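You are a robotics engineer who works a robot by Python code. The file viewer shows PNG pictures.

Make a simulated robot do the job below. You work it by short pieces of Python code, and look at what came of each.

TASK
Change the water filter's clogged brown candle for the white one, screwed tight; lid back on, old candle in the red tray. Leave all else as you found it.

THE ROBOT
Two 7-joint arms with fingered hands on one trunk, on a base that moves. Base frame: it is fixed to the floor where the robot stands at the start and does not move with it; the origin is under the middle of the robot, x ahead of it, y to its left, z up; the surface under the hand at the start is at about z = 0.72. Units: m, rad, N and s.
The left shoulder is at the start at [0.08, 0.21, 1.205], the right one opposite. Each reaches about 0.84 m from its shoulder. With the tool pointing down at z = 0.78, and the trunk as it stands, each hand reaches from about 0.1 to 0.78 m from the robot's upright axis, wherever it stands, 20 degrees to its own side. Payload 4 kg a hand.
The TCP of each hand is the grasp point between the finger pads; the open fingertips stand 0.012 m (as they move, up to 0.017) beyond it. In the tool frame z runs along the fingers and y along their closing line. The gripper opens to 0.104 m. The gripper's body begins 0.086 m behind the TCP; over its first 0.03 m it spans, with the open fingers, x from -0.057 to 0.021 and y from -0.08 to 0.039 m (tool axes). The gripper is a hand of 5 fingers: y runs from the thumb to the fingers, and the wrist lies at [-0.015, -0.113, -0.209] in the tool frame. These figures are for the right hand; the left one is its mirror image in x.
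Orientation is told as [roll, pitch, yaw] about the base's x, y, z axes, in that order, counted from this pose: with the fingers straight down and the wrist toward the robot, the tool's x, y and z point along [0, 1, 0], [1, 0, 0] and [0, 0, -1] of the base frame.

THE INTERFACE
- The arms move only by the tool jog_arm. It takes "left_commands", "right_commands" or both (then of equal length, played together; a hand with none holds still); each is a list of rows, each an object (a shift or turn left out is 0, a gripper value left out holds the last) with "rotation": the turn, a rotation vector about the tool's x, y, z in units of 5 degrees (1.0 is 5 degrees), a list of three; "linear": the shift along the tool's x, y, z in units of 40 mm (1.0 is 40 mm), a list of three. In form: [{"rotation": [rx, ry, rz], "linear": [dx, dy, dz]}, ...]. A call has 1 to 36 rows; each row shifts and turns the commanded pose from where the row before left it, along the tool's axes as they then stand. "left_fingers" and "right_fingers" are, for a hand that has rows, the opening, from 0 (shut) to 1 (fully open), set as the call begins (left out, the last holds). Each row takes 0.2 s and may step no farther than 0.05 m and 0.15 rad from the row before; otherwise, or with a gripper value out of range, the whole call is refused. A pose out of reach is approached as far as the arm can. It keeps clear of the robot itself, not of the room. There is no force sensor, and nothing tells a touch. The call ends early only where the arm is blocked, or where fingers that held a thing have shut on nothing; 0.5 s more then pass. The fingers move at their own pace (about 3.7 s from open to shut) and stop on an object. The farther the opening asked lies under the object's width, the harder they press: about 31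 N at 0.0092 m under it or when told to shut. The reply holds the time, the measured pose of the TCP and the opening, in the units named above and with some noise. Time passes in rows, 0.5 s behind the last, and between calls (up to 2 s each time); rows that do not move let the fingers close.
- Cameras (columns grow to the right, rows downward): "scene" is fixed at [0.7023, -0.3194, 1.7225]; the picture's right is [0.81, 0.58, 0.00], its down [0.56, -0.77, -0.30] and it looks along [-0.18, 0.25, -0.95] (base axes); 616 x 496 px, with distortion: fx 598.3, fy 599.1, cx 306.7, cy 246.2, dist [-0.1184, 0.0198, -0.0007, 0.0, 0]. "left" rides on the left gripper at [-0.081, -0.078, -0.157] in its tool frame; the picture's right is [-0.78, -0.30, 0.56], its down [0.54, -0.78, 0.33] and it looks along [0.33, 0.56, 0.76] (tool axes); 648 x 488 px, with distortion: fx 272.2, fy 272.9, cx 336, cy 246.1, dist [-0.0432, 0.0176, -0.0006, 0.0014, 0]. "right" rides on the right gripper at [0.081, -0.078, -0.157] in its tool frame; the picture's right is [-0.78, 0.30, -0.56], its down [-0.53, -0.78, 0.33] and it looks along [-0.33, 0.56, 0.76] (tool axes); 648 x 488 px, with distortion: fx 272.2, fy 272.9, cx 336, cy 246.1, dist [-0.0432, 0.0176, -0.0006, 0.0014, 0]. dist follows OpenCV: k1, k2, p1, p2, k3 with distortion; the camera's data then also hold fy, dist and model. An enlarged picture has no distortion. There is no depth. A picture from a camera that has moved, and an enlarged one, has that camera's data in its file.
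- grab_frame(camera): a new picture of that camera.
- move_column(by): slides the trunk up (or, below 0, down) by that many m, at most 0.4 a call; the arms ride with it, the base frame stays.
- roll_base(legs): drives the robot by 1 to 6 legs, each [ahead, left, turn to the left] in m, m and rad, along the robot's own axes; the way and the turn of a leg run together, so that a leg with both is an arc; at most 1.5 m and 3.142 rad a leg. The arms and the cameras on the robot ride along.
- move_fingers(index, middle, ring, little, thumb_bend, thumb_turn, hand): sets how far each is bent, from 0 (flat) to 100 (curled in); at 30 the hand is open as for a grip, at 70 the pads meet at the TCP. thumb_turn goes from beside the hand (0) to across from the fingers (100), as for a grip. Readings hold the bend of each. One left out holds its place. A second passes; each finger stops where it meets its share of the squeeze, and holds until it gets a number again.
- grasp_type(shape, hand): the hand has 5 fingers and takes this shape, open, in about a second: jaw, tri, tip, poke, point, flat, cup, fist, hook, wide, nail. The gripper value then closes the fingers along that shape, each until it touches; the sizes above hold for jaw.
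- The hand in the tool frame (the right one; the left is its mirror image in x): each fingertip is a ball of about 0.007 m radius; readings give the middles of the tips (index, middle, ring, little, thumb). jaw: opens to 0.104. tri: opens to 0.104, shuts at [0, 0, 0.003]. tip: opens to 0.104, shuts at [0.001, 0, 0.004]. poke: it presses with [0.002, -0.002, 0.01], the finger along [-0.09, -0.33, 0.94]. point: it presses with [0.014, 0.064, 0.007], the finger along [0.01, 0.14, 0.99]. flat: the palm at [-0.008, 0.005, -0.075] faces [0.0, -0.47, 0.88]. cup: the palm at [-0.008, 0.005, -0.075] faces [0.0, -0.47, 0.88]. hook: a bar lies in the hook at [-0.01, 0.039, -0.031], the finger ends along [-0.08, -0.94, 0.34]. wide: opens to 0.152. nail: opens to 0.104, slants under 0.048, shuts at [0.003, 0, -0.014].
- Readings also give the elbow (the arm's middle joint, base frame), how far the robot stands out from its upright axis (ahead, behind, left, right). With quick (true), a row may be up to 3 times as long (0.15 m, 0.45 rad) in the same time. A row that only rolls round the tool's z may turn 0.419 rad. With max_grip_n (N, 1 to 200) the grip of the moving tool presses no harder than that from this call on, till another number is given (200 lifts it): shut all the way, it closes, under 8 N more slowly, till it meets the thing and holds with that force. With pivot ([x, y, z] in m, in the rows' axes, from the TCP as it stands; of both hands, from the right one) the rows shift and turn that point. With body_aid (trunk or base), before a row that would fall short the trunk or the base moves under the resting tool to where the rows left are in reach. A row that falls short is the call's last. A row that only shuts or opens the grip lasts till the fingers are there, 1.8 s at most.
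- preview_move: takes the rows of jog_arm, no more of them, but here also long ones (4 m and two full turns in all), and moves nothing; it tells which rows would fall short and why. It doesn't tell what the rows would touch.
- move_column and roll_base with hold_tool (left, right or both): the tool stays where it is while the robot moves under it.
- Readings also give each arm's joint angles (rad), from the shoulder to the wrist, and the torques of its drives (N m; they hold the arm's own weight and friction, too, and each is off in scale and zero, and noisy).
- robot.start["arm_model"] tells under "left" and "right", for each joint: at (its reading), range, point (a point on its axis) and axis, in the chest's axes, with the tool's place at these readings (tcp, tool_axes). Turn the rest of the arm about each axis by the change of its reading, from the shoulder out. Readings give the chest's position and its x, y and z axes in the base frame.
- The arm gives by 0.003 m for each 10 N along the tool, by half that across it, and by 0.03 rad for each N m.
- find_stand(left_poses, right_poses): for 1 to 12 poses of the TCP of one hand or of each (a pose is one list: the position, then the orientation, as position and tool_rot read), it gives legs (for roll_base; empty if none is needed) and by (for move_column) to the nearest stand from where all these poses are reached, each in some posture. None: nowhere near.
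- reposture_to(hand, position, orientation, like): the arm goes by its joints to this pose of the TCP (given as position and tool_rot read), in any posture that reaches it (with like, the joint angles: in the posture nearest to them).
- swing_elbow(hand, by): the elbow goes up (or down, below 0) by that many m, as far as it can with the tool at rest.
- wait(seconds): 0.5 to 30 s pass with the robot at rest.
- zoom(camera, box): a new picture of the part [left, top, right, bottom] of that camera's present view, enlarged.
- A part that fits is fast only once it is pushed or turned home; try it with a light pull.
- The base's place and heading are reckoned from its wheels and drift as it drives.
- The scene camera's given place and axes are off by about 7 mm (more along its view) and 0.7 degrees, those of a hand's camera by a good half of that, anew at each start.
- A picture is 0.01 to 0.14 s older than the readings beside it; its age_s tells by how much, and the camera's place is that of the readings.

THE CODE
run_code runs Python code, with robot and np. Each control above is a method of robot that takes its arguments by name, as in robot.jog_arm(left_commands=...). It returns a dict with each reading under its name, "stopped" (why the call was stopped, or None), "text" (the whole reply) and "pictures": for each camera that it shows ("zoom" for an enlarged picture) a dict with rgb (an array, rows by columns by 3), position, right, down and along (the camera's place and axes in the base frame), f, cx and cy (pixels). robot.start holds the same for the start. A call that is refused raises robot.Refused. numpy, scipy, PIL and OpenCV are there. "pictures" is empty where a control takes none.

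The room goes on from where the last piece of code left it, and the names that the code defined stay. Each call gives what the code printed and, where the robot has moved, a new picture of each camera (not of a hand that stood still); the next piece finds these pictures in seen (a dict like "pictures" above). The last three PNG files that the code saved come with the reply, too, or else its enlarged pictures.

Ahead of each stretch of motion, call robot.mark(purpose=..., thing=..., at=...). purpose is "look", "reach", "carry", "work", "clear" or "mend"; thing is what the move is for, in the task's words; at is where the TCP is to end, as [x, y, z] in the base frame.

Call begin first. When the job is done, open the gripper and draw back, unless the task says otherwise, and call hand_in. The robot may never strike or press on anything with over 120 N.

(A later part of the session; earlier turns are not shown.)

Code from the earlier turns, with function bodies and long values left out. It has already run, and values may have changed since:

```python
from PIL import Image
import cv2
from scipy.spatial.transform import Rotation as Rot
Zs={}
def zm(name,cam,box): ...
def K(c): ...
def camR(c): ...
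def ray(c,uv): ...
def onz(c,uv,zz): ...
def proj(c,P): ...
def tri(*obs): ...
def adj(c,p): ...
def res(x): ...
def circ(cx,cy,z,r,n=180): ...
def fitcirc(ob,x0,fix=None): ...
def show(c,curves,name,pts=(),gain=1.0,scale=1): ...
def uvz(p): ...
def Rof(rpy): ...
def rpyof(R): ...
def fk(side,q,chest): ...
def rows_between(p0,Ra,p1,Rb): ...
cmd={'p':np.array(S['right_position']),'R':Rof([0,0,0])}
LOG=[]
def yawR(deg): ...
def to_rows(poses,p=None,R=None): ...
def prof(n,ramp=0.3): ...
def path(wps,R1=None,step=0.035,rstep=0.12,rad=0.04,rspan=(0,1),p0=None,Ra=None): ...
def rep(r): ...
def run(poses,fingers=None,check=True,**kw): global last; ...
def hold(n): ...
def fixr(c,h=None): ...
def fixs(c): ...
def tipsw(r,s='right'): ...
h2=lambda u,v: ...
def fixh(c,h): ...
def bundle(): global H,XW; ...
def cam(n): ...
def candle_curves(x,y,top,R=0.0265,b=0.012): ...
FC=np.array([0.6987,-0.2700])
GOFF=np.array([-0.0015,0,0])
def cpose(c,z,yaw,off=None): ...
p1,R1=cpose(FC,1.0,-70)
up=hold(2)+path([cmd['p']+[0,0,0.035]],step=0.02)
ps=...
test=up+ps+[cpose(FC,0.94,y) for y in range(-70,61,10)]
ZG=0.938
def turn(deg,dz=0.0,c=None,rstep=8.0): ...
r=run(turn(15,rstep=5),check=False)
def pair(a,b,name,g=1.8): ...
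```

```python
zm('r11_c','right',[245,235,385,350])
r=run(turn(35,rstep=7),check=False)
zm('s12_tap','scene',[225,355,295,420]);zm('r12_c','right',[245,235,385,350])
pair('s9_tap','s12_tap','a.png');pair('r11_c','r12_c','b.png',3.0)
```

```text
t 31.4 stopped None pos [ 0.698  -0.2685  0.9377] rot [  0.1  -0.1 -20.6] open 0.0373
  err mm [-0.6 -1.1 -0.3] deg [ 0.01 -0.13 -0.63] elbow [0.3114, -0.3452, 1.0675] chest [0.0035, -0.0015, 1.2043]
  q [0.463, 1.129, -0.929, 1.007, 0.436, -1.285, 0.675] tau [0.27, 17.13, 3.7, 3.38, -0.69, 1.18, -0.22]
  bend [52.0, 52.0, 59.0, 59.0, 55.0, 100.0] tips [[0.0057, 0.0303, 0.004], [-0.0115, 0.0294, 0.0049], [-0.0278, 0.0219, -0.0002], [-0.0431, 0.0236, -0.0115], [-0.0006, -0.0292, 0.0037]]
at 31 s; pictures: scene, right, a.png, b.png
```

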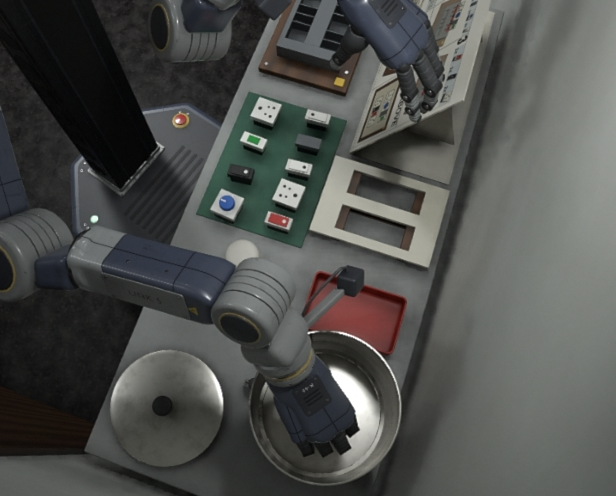

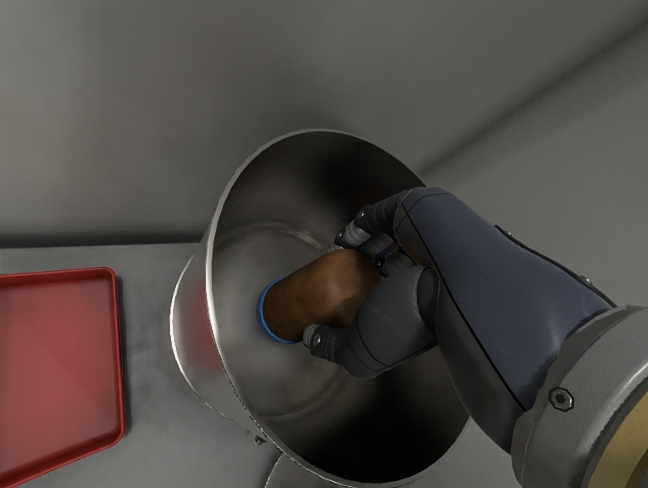

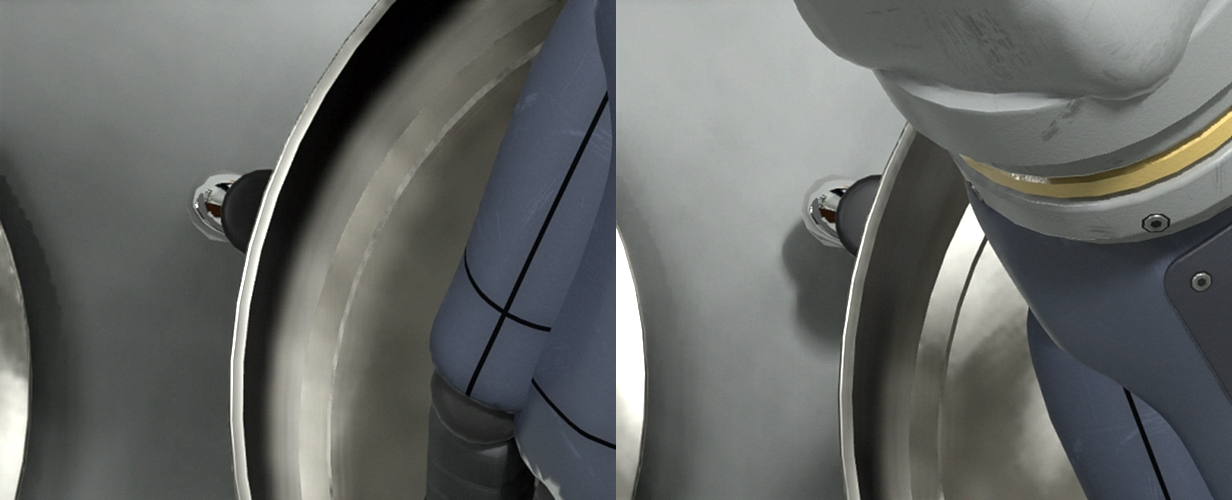

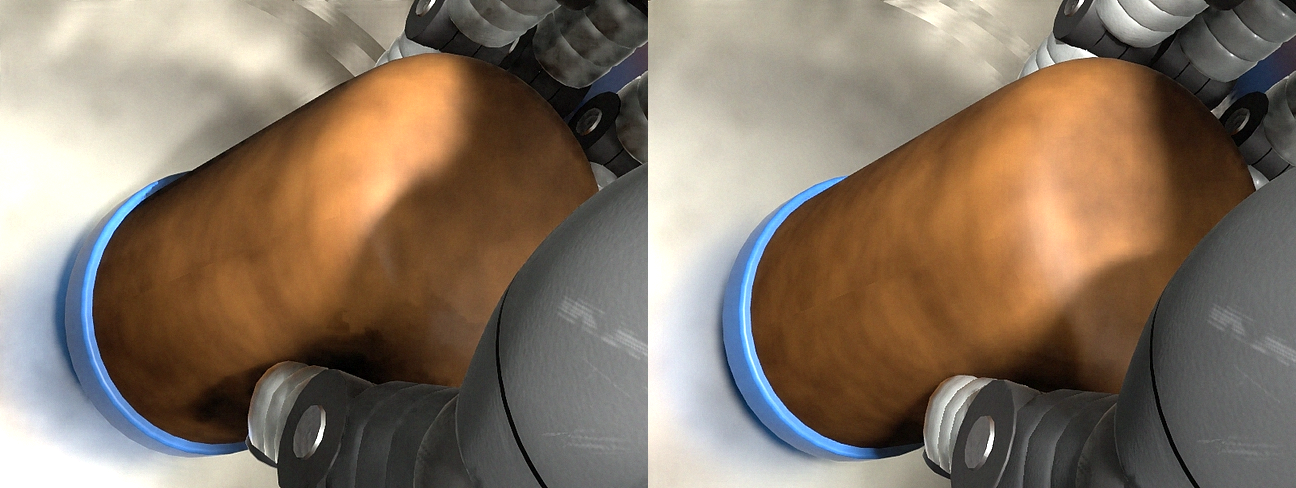

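```python
r=run(turn(73,dz=0.001,rstep=10))
zm('r13_c','right',[245,235,385,350]);r13=r
def yawnow(): return np.degrees(rpyof(cmd['R'])[2])
def regrip(yaw,z,op=0.66):
    y0=yawnow();p0=cmd['p'].copy();d0=p0-cpose(FC,p0[2],y0)[0];n=1
    while np.diff(np.r_[0,prof(n,0.25)]).max()*abs(yaw-y0)>18: n+=1
    ps=[]
    for s in prof(n,0.25):
        p,R=cpose(FC,p0[2]+(z-p0[2])*s,y0+(yaw-y0)*s);ps.append((p+d0*(1-s),R))
    return run(hold(1)+ps,fingers=op)
r=regrip(-70,ZG+0.001)
zm('r14_c','right',[245,235,385,350]);zm('s14_in','scene',[230,310,430,496])
pair('r13_c','r14_c','b.png',3.0)
show(cam('s14_in'),[circ(*FC,0.989,0.091,600)],'a.png')
```

```text
t 34.2 stopped None pos [ 0.6956 -0.2704  0.9382] rot [ 0.2 -0.2 52.8] open 0.0375
  err mm [-0.6 -1.1 -0.8] deg [ 0.24  0.03 -0.17] elbow [0.3401, -0.3366, 1.1147] chest [0.0046, -0.0025, 1.2055]
  q [0.41, 1.319, -0.695, 0.401, 1.251, -1.33, -1.134] tau [0.69, 20.25, 2.42, 5.68, 1.19, 0.24, -0.08]
  bend [52.0, 52.0, 59.0, 59.0, 55.0, 100.0] tips [[0.0068, 0.0305, 0.0039], [-0.0115, 0.0294, 0.0049], [-0.0278, 0.0219, -0.0002], [-0.0431, 0.0236, -0.0115], [-0.0006, -0.0292, 0.0037]]
t 38.2 stopped None pos [ 0.6998 -0.2704  0.9393] rot [  0.1   0.2 -69.7] open 0.069
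  err mm [-0.3 -0.9  0.3] deg [0.23 0.03 0.33] elbow [0.3626, -0.2643, 1.1139] chest [0.0041, -0.0003, 1.2045]
  q [0.14, 1.3, -0.892, 0.541, 0.211, -1.588, 1.461] tau [0.23, 18.11, 1.29, 3.6, -0.85, 0.05, -0.08]
  bend [43.0, 43.0, 44.0, 44.0, 44.0, 99.0] tips [[0.0062, 0.0417, 0.0034], [-0.0111, 0.0417, 0.0039], [-0.0284, 0.042, 0.0003], [-0.0433, 0.0423, -0.0121], [0.0001, -0.0424, 0.0029]]
at 38 s; pictures: scene, right, b.png, a.png
```

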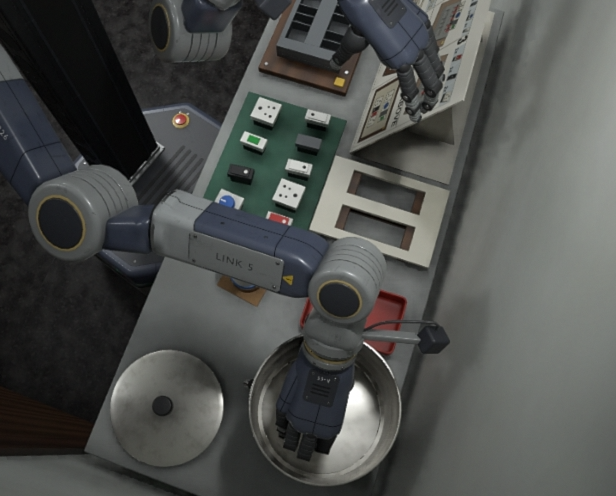

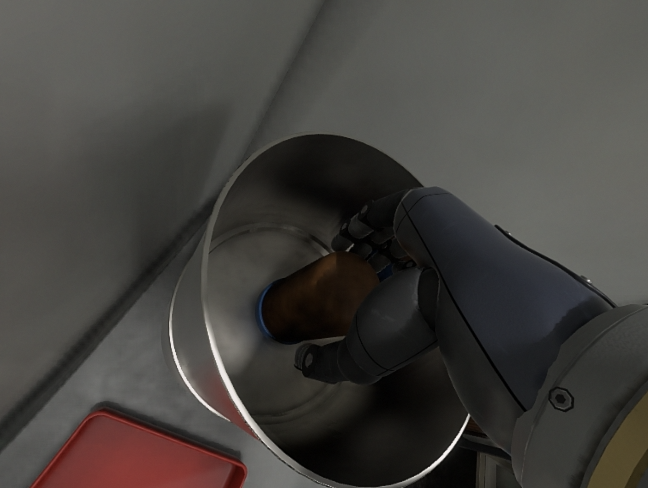

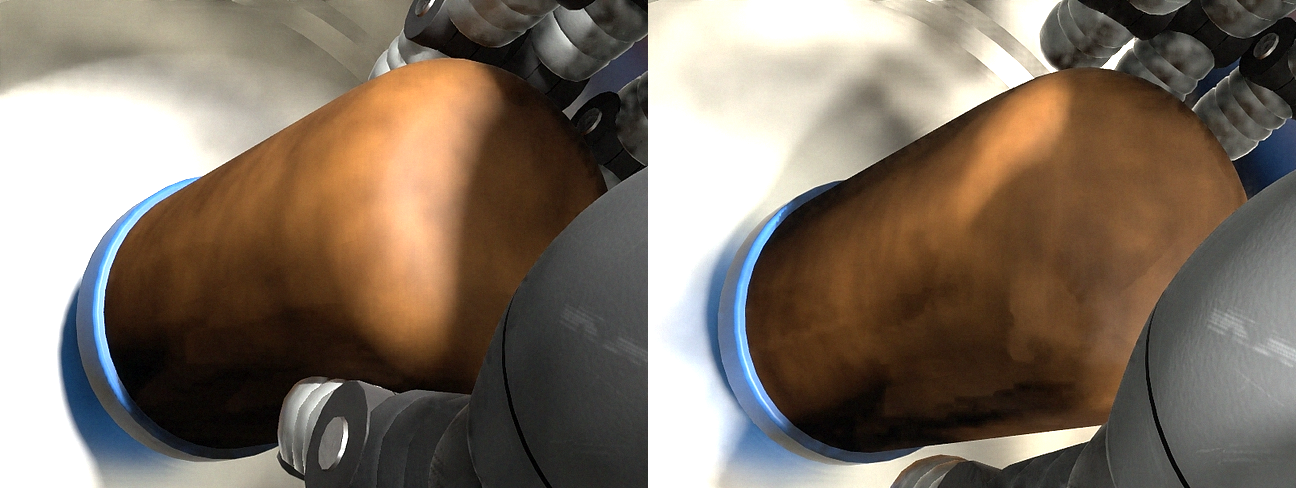

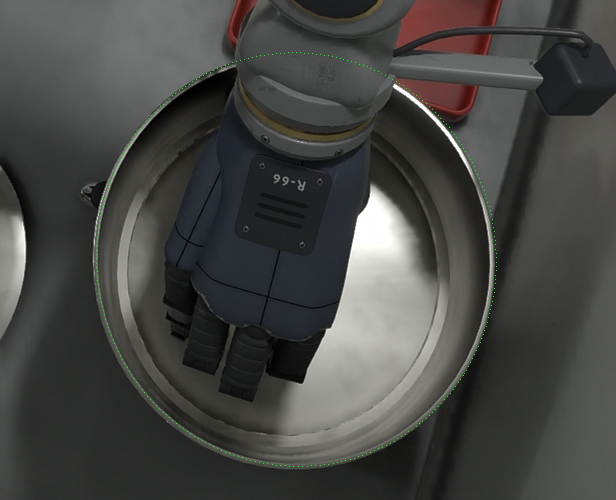

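```python
FC=np.array([0.6985,-0.2708]);cmd['p']=cmd['p']+np.array([-0.0003,-0.0008,0])
r=run(hold(1),fingers=0.0,max_grip_n=25,check=False)
zm('r15_c','right',[245,235,385,350]);r15=r
r=run(turn(122,dz=0.002,rstep=12))
zm('r16_c','right',[245,235,385,350]);r16=r
pair('r13_c','r16_c','b.png',1.8);pair('r15_c','r16_c','a.png',2.5)
```

```text
t 40.1 stopped None pos [ 0.6996 -0.2693  0.9377] rot [  0.1   0.1 -69.6] open 0.0414
  err mm [-0.2  1.  -1.3] deg [ 0.13 -0.01  0.44] elbow [0.3631, -0.2656, 1.11] chest [0.0039, -0.0002, 1.2046]
  q [0.14, 1.299, -0.894, 0.546, 0.211, -1.592, 1.461] tau [0.68, 18.77, 1.09, 2.95, -1.03, 0.22, -0.1]
  bend [52.0, 52.0, 57.0, 46.0, 55.0, 100.0] tips [[0.0062, 0.0298, 0.0034], [-0.0111, 0.0298, 0.0047], [-0.0277, 0.0238, -0.0001], [-0.0418, 0.0407, -0.0106], [-0.0001, -0.0291, 0.0031]]
t 43.9 stopped None pos [ 0.6965 -0.2688  0.939 ] rot [ 0.2  0.1 51.7] open 0.0409
  err mm [-0.9  1.2 -2. ] deg [ 0.1   0.22 -0.26] elbow [0.3355, -0.3388, 1.1149] chest [0.0053, -0.0009, 1.2048]
  q [0.415, 1.318, -0.724, 0.421, 1.265, -1.319, -1.098] tau [-0.4, 21.12, 3.01, 5.48, 1.33, 0.28, -0.12]
  bend [52.0, 52.0, 58.0, 46.0, 56.0, 100.0] tips [[0.0069, 0.0303, 0.0045], [-0.0107, 0.0313, 0.004], [-0.0278, 0.0228, 0.0001], [-0.0425, 0.0395, -0.0131], [-0.0006, -0.0293, 0.0035]]
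at 44 s; pictures: scene, right, b.png, a.png
```

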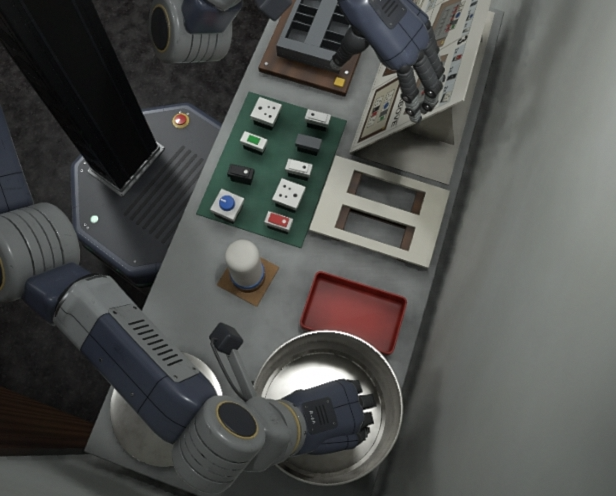

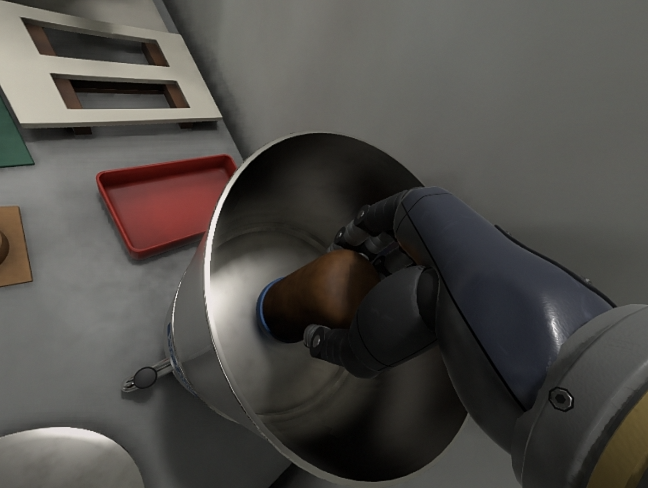

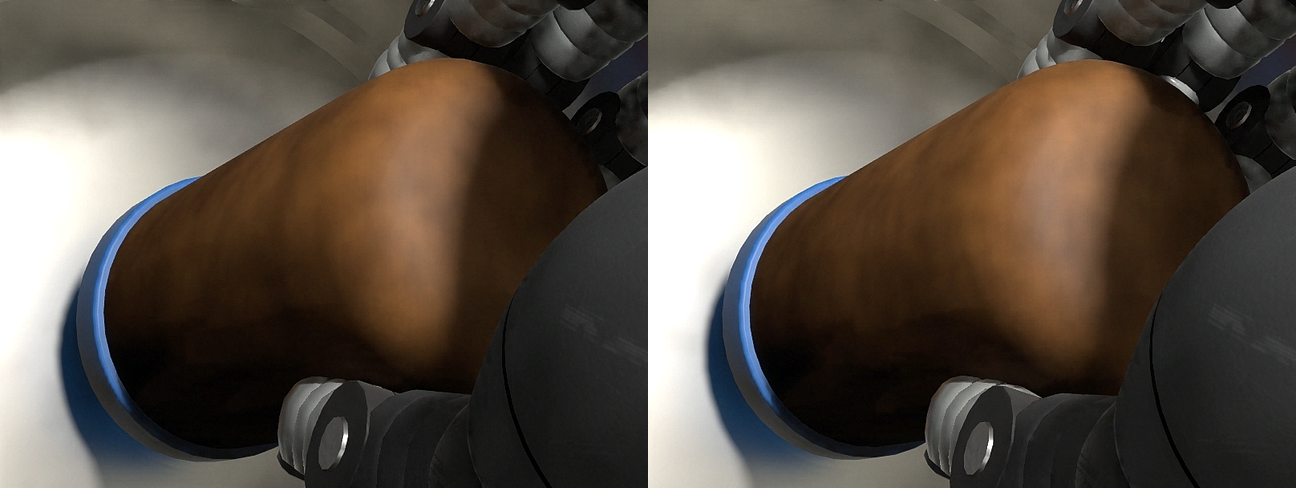

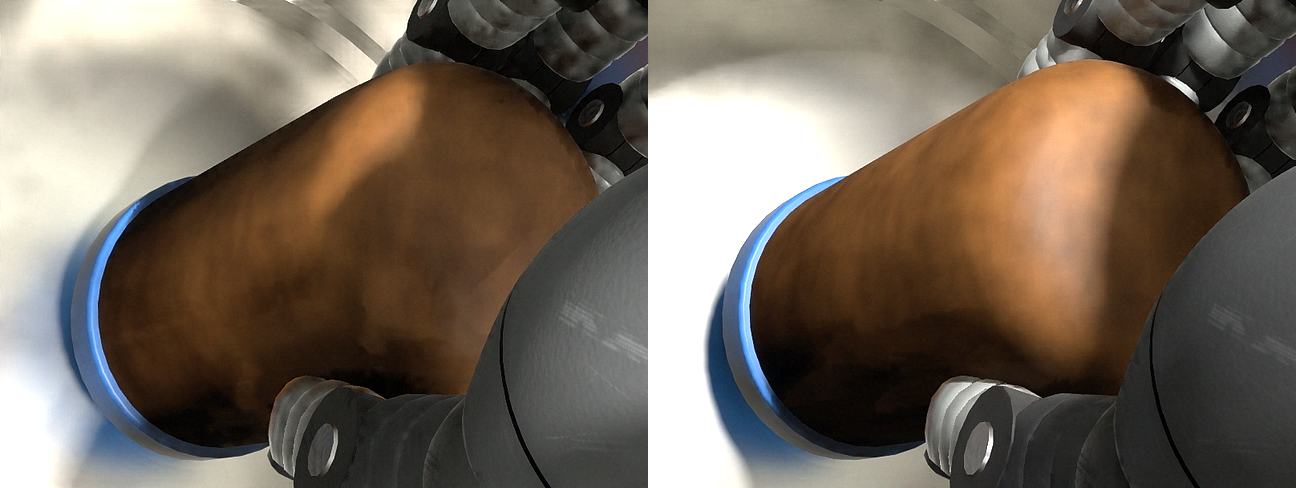

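```python
r=regrip(-70,ZG+0.002)
r=run(hold(1),fingers=0.0,check=False)
r=run(turn(122,dz=0.003,rstep=12))
zm('r17_c','right',[245,235,385,350]);r17=r
pair('r16_c','r17_c','b.png',1.8)
```

```text
t 47.9 stopped None pos [ 0.699  -0.2709  0.9399] rot [ -0.1  -0.2 -70. ] open 0.0692
  err mm [-0.9 -0.6 -0.1] deg [-0.18 -0.   -0.02] elbow [0.3614, -0.2659, 1.111] chest [0.0034, -0.0012, 1.2045]
  q [0.138, 1.299, -0.888, 0.548, 0.201, -1.597, 1.464] tau [-0.26, 18.71, 1.6, 3.59, -0.81, 0.2, -0.19]
  bend [44.0, 43.0, 43.0, 43.0, 44.0, 99.0] tips [[0.0069, 0.0407, 0.004], [-0.0107, 0.042, 0.0039], [-0.0276, 0.0423, -0.0002], [-0.0437, 0.0437, -0.0127], [0.0009, -0.0431, 0.0031]]
t 49.7 stopped None pos [ 0.6997 -0.2697  0.9407] rot [ -0.1  -0.2 -70. ] open 0.0403
  err mm [-0.2  0.6  0.7] deg [-0.23 -0.02 -0.02] elbow [0.3601, -0.2633, 1.1104] chest [0.0032, -0.0008, 1.2045]
  q [0.134, 1.3, -0.888, 0.543, 0.201, -1.597, 1.464] tau [1.28, 19.24, 1.09, 2.94, -1.35, 0.24, -0.14]
  bend [53.0, 53.0, 58.0, 58.0, 55.0, 100.0] tips [[0.0052, 0.0299, 0.0035], [-0.0107, 0.0295, 0.0045], [-0.0271, 0.0228, 0.0002], [-0.0428, 0.0247, -0.0117], [0.0007, -0.0295, 0.0032]]
t 52.7 stopped None pos [ 0.6978 -0.2714  0.9405] rot [ 0.2 -0.3 52.1] open 0.0394
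  err mm [ 0.5 -1.5 -2.5] deg [ 0.33 -0.04  0.14] elbow [0.3386, -0.3366, 1.1186] chest [0.0059, -0.0004, 1.2055]
  q [0.414, 1.328, -0.74, 0.401, 1.292, -1.316, -1.114] tau [-0.39, 21.59, 3.15, 5.53, 1.37, 0.38, -0.15]
  bend [52.0, 53.0, 58.0, 58.0, 57.0, 100.0] tips [[0.0074, 0.0293, 0.0043], [-0.0119, 0.0297, 0.0037], [-0.0271, 0.0228, 0.0002], [-0.0428, 0.0247, -0.0117], [-0.0007, -0.0304, 0.0028]]
at 53 s; pictures: scene, b.png
```

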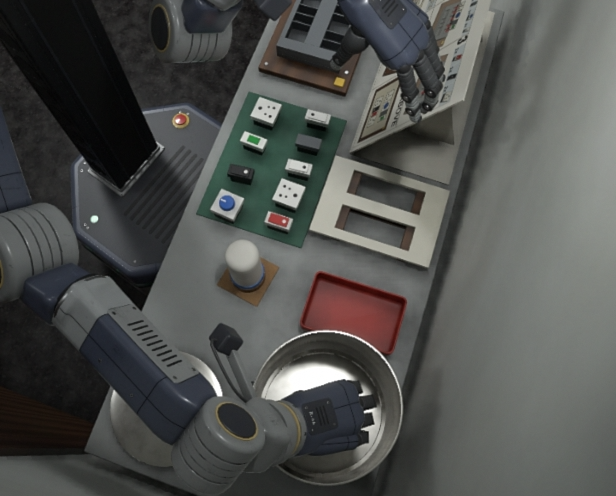

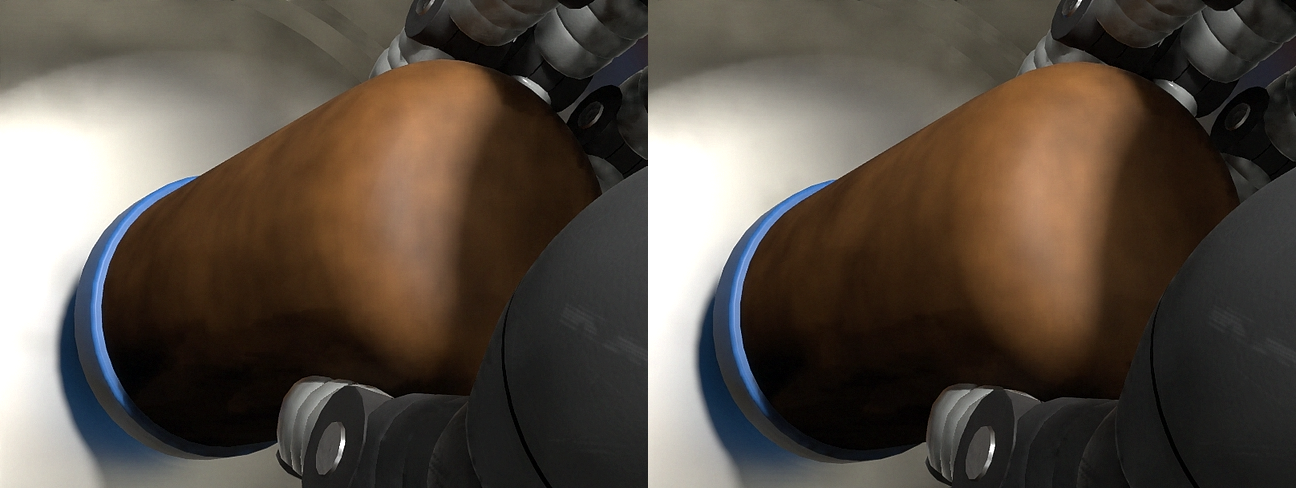

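```python
zm('s17_in','scene',[230,310,430,496]);zm('r17_in','right',[160,190,420,450])
def ortho(c,z,cen,half=0.095,N=500):
    g=np.linspace(-half,half,N);X,Y=np.meshgrid(g,-g)
    uv=proj(c,np.c_[cen[0]+X.ravel(),cen[1]+Y.ravel(),np.full(N*N,z)]).astype(np.float32).reshape(N,N,2)
    return cv2.remap(c['rgb'],uv[...,0],uv[...,1],cv2.INTER_LINEAR)
def hp(im,s1=2,s2=12,g=1500):
    L=np.log(im.astype(np.float32).mean(2)+5);return np.clip(128+g*(cv2.GaussianBlur(L,(0,0),s1)-cv2.GaussianBlur(L,(0,0),s2)),0,255).astype(np.uint8)
ims=[ortho(cam(n),0.857,FC) for n in ('s6_in','s14_in','s17_in')]
Image.fromarray(np.vstack([np.hstack([i.mean(2).astype(np.uint8) for i in ims]),np.hstack([hp(i) for i in ims])])).save('a.png')
show(cam('r17_in'),candle_curves(*FC,0.968)+[circ(*FC,0.989,0.091,600),circ(*FC,0.857,0.083,600)],'b.png',gain=1.6,scale=2)
```

```text
at 53 s; pictures: a.png, b.png
```

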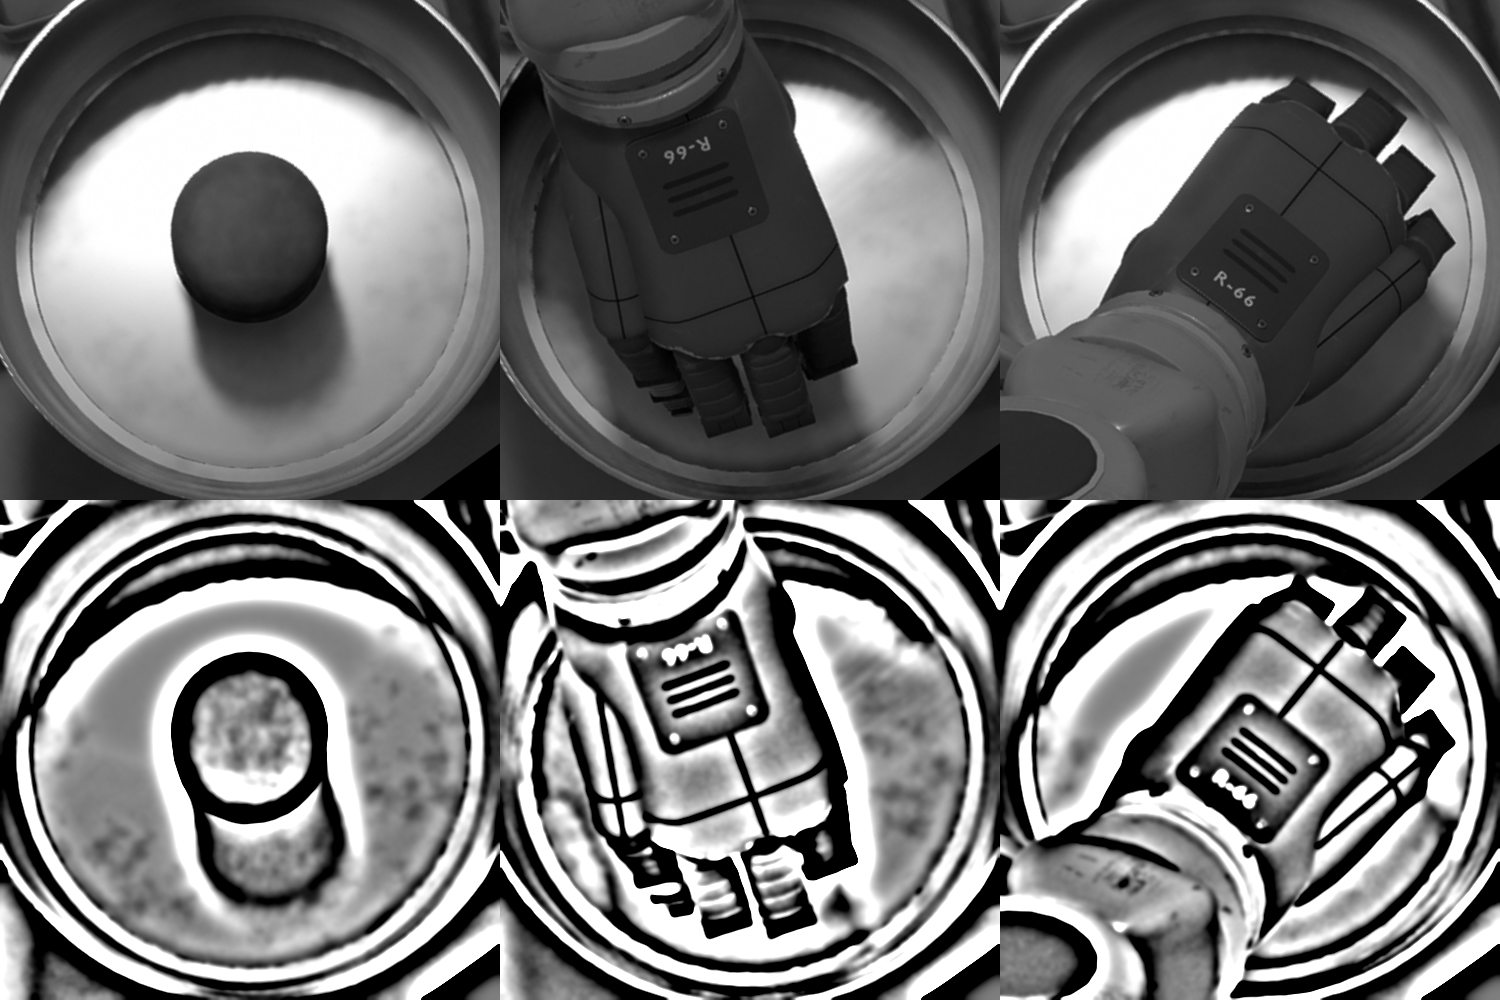

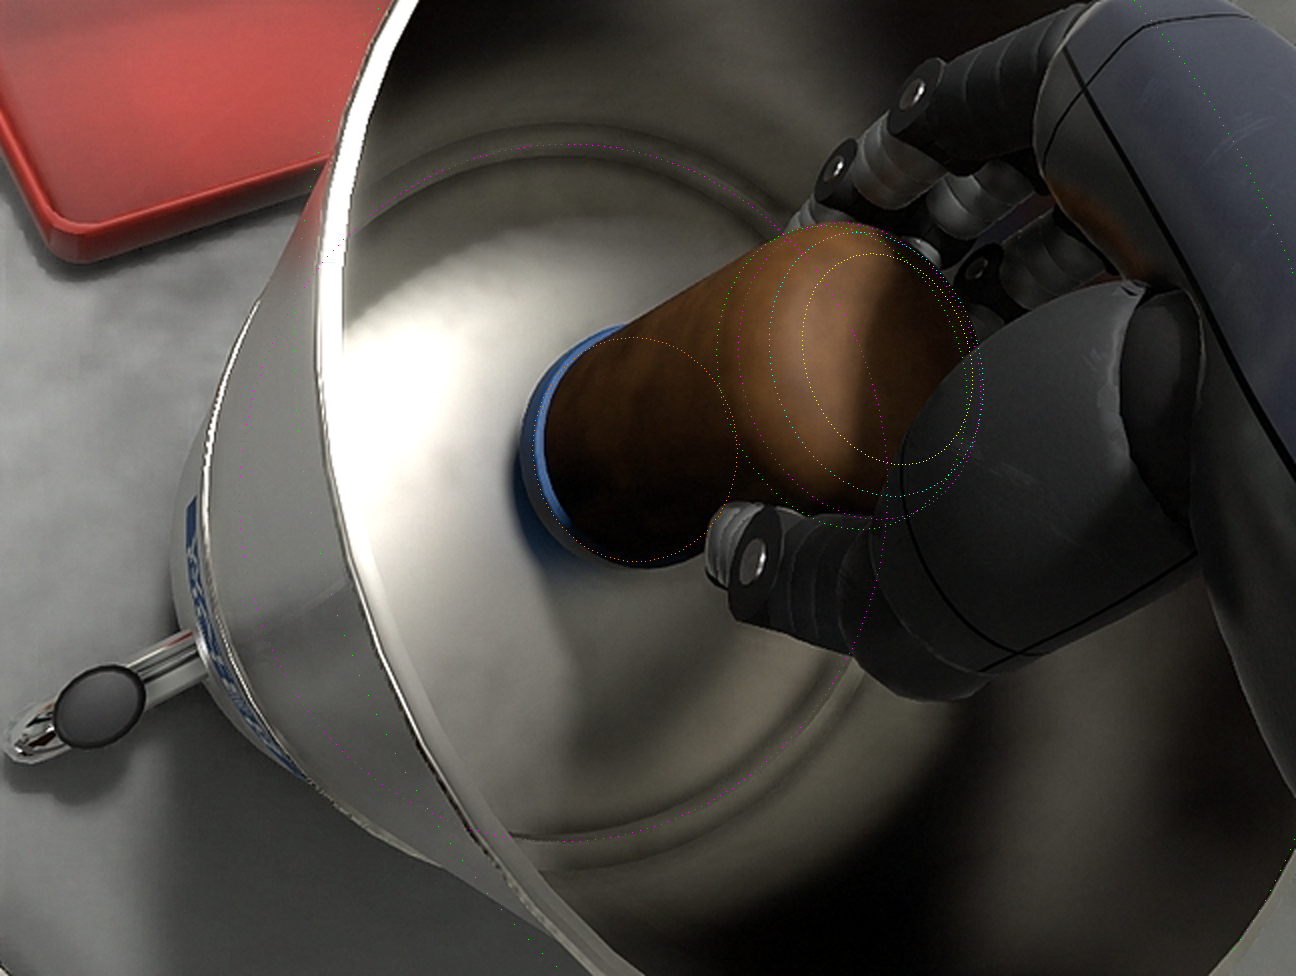

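```python
r=run(path([cmd['p']+[0,0,0.005]],step=0.003),check=False)
zm('r18_in','right',[160,190,420,450]);zm('s18_in','scene',[230,310,430,496])
pair('r17_in','r18_in','b.png',1.6);pair('s17_in','s18_in','a.png',1.3)
```

```text
t 53.4 stopped None pos [ 0.6979 -0.2698  0.9438] rot [ 0.3  0.  52. ] open 0.0396
  err mm [ 0.6  0.1 -4.2] deg [ 0.18  0.23 -0.03] elbow [0.3394, -0.3358, 1.1181] chest [0.0062, -0.0006, 1.2055]
  q [0.417, 1.332, -0.742, 0.415, 1.288, -1.325, -1.1] tau [0.1, 22.77, 3.42, 6.29, 1.59, 0.64, -0.04]
  bend [52.0, 53.0, 58.0, 58.0, 57.0, 100.0] tips [[0.0074, 0.0293, 0.0043], [-0.0119, 0.0297, 0.0037], [-0.0271, 0.0228, 0.0002], [-0.0428, 0.0247, -0.0117], [-0.0007, -0.0304, 0.0028]]
at 53 s; pictures: scene, right, b.png, a.png
```

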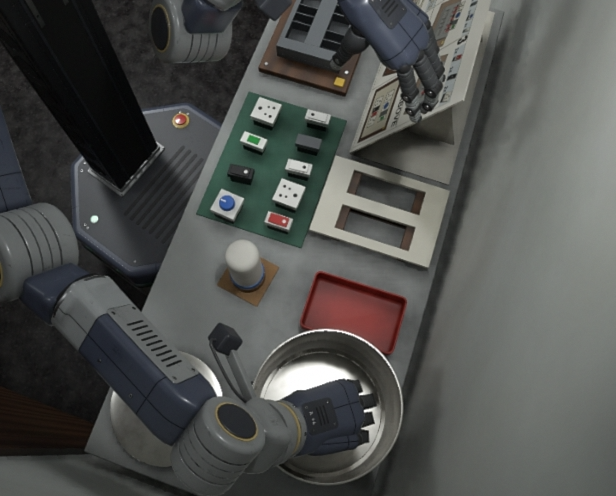

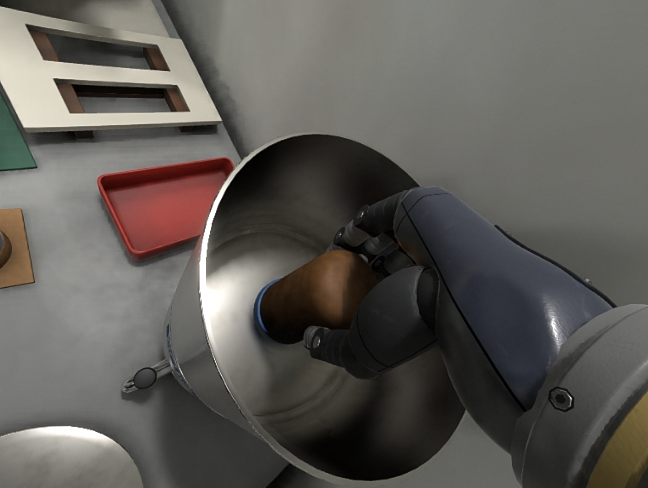

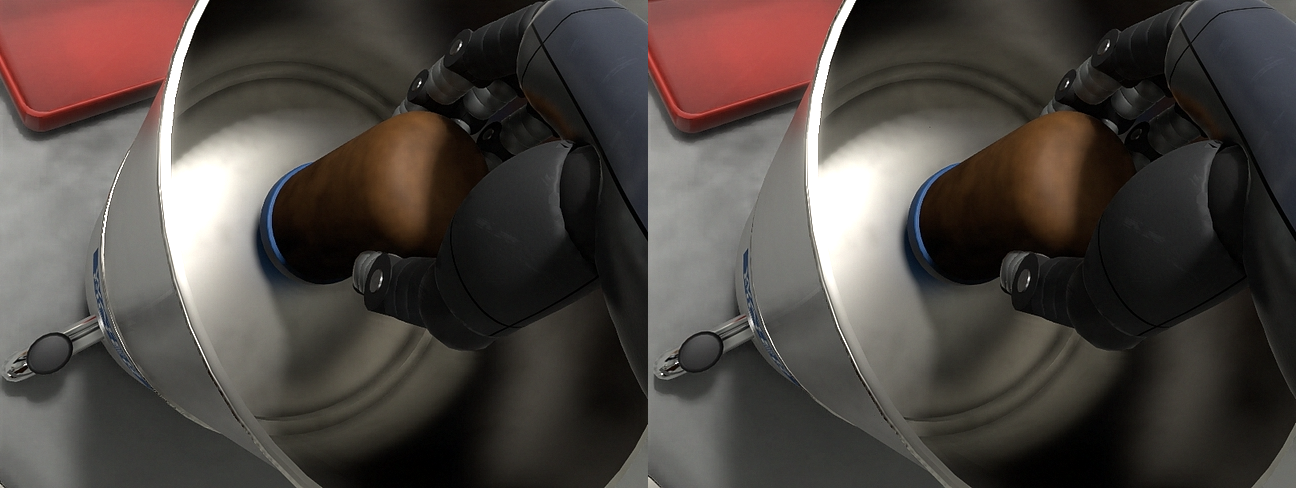

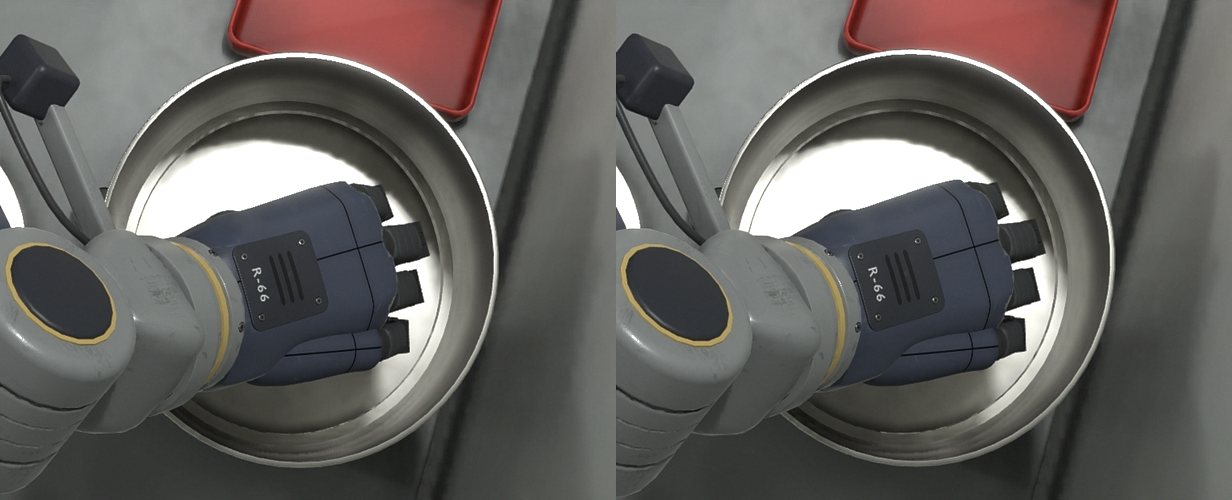

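```python
def polar(c,z,cen,r0=0.034,r1=0.078,nr=60,na=720):
    rr,aa=np.meshgrid(np.linspace(r0,r1,nr),np.radians(np.arange(na)*360/na),indexing='ij')
    uv=proj(c,np.c_[cen[0]+(rr*np.cos(aa)).ravel(),cen[1]+(rr*np.sin(aa)).ravel(),np.full(rr.size,z)]).astype(np.float32).reshape(nr,na,2)
    return cv2.remap(c['rgb'],uv[...,0],uv[...,1],cv2.INTER_LINEAR)
rows_=[]
for n in ('s6_in','s14_in','s17_in','s18_in','r9_in','r10_in','r11_in','r17_in','r18_in'):
    im=ortho(cam(n),0.857,FC,half=0.088,N=430);rows_.append(hp(im,2,9,3000))
Image.fromarray(np.vstack([np.hstack(rows_[i:i+3]) for i in (0,3,6)])).save('a.png')
print([ (x[0]['time_s'],list(x[0]['pictures'])) for x in LOG])
zm('l18_filter','left',[488,0,648,240])
Image.fromarray(np.vstack([np.hstack([np.clip(Zs[n]['rgb']*2.,0,255).astype(np.uint8) for n in ('l5_filter','l18_filter')]),np.hstack([np.dstack([hp(Zs[n]['rgb'],2,12,2500)]*3) for n in ('l5_filter','l18_filter')])])).save('b.png')
```

```text
[(3.8, []), (5.0, []), (7.5, []), (9.1, []), (9.8, []), (11.7, []), (13.3, []), (17.7, []), (19.1, []), (21.5, []), (25.2, []), (26.7, []), (28.7, []), (29.9, []), (31.4, []), (34.2, []), (38.2, []), (40.1, []), (43.9, []), (47.9, []), (49.7, []), (52.7, []), (53.4, [])]
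at 53 s; pictures: a.png, b.png
```

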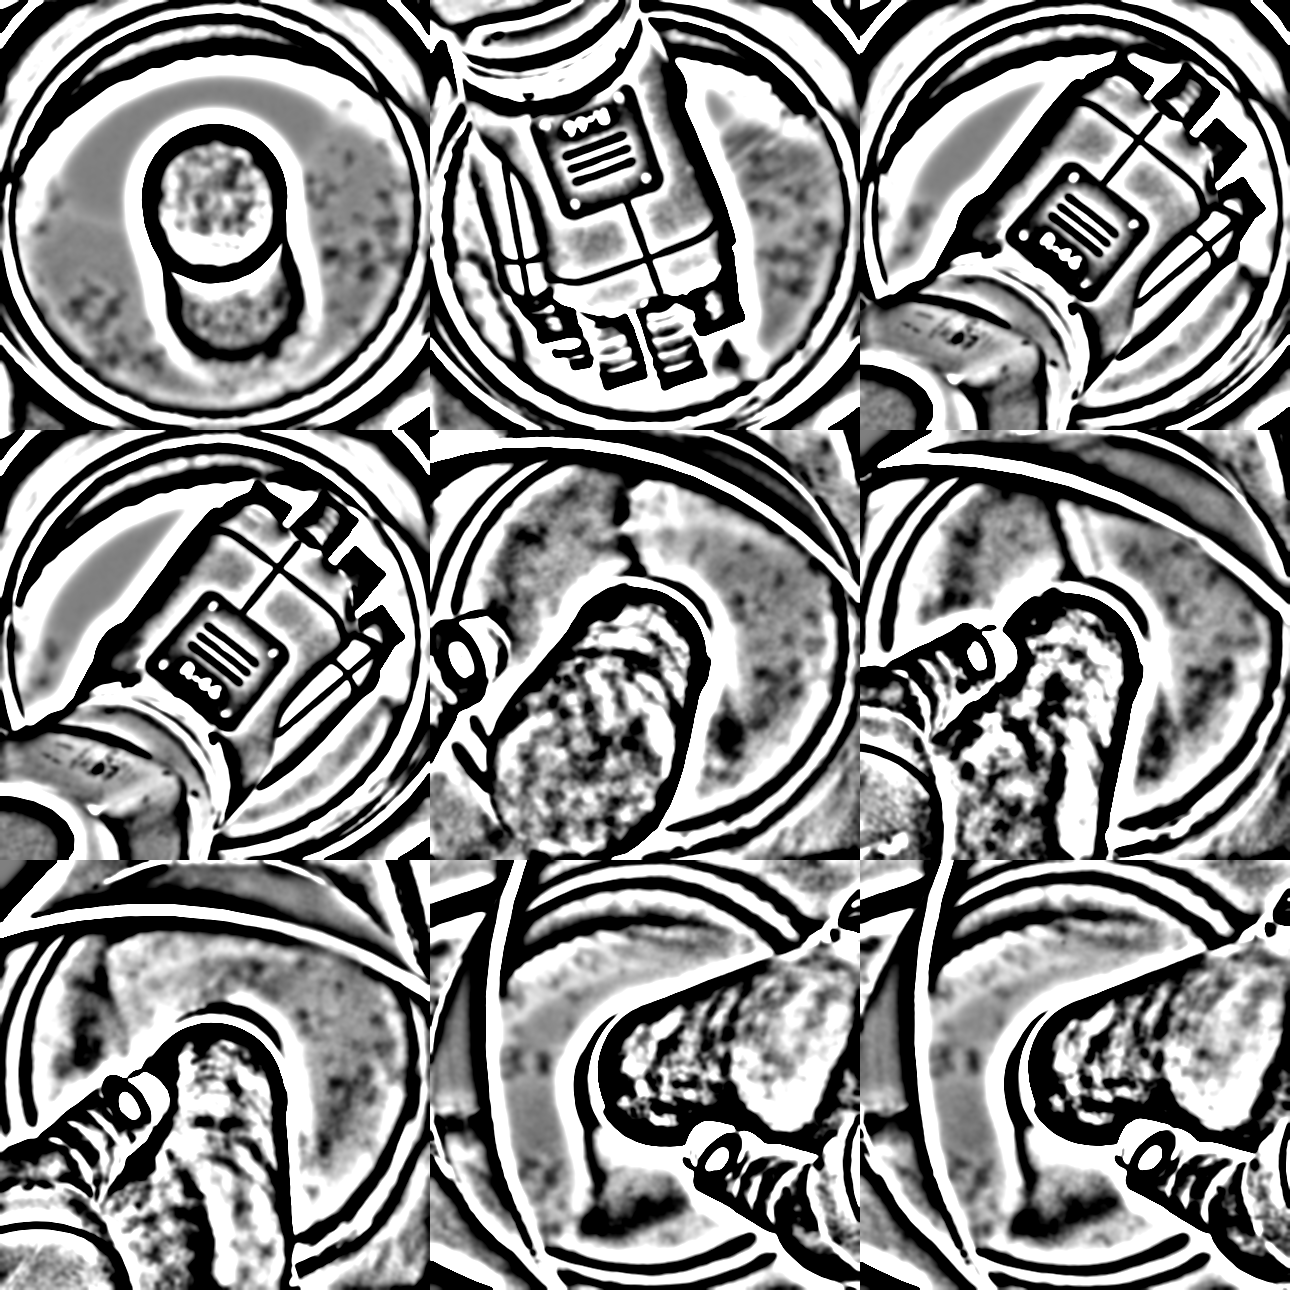

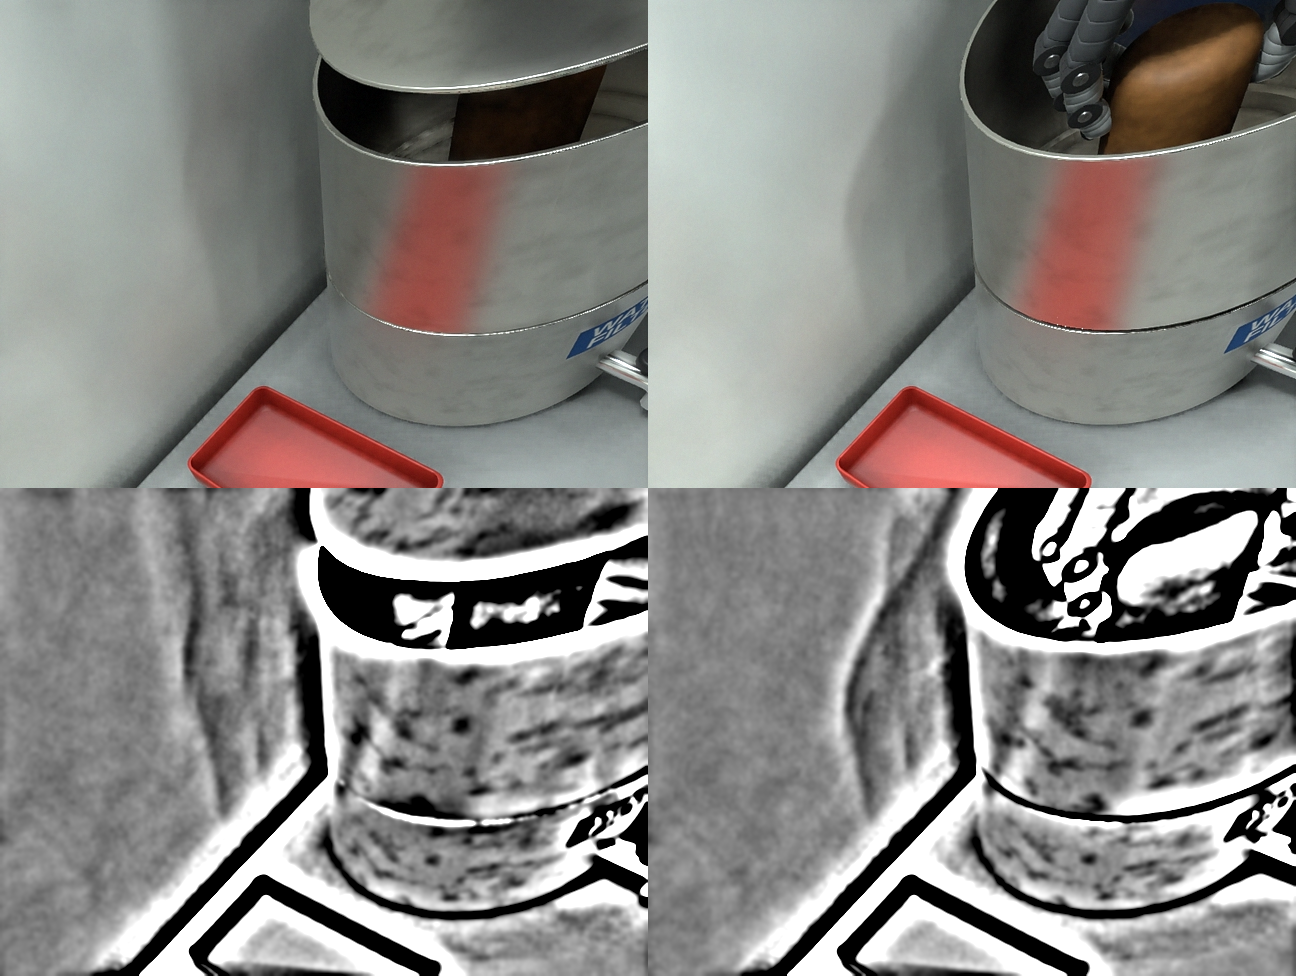

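```python
zm('r18_c','right',[245,235,385,350]);zm('l18_top','left',[560,0,648,100]);zm('r18_col','right',[240,270,320,350])
Zs['r18_full']=seen['right']
def recam(src,dst):
    h,w=dst['rgb'].shape[:2];u,v=np.meshgrid(np.arange(w),np.arange(h))
    x=(u-dst['cx'])/dst['f']*src['f']+src['cx'];y=(v-dst['cy'])/dst['f']*src['f']+src['cy']
    return cv2.remap(src['rgb'],x.astype(np.float32),y.astype(np.float32),cv2.INTER_CUBIC)
ims=[recam(Zs[n],Zs['r18_c'])[150:488,20:230] for n in ('r10_in','r11_c','r12_c','r14_c','r15_c','r13_c','r16_c','r17_c','r18_c')]
ims=[np.clip(i*1.7,0,255).astype(np.uint8) for i in ims]+[np.zeros_like(ims[0])]
Image.fromarray(cv2.resize(np.vstack([np.hstack(ims[:5]),np.hstack(ims[5:])]),None,fx=1.4,fy=1.4)).save('a.png')
show(cam('l18_top'),candle_curves(*FC,0.972)+[circ(*FC,0.993,0.091,600)],'b.png',gain=2,scale=2)
show(cam('r18_col'),[],'c.png',gain=1.8)
```

```text
at 53 s; pictures: a.png, b.png, c.png
```

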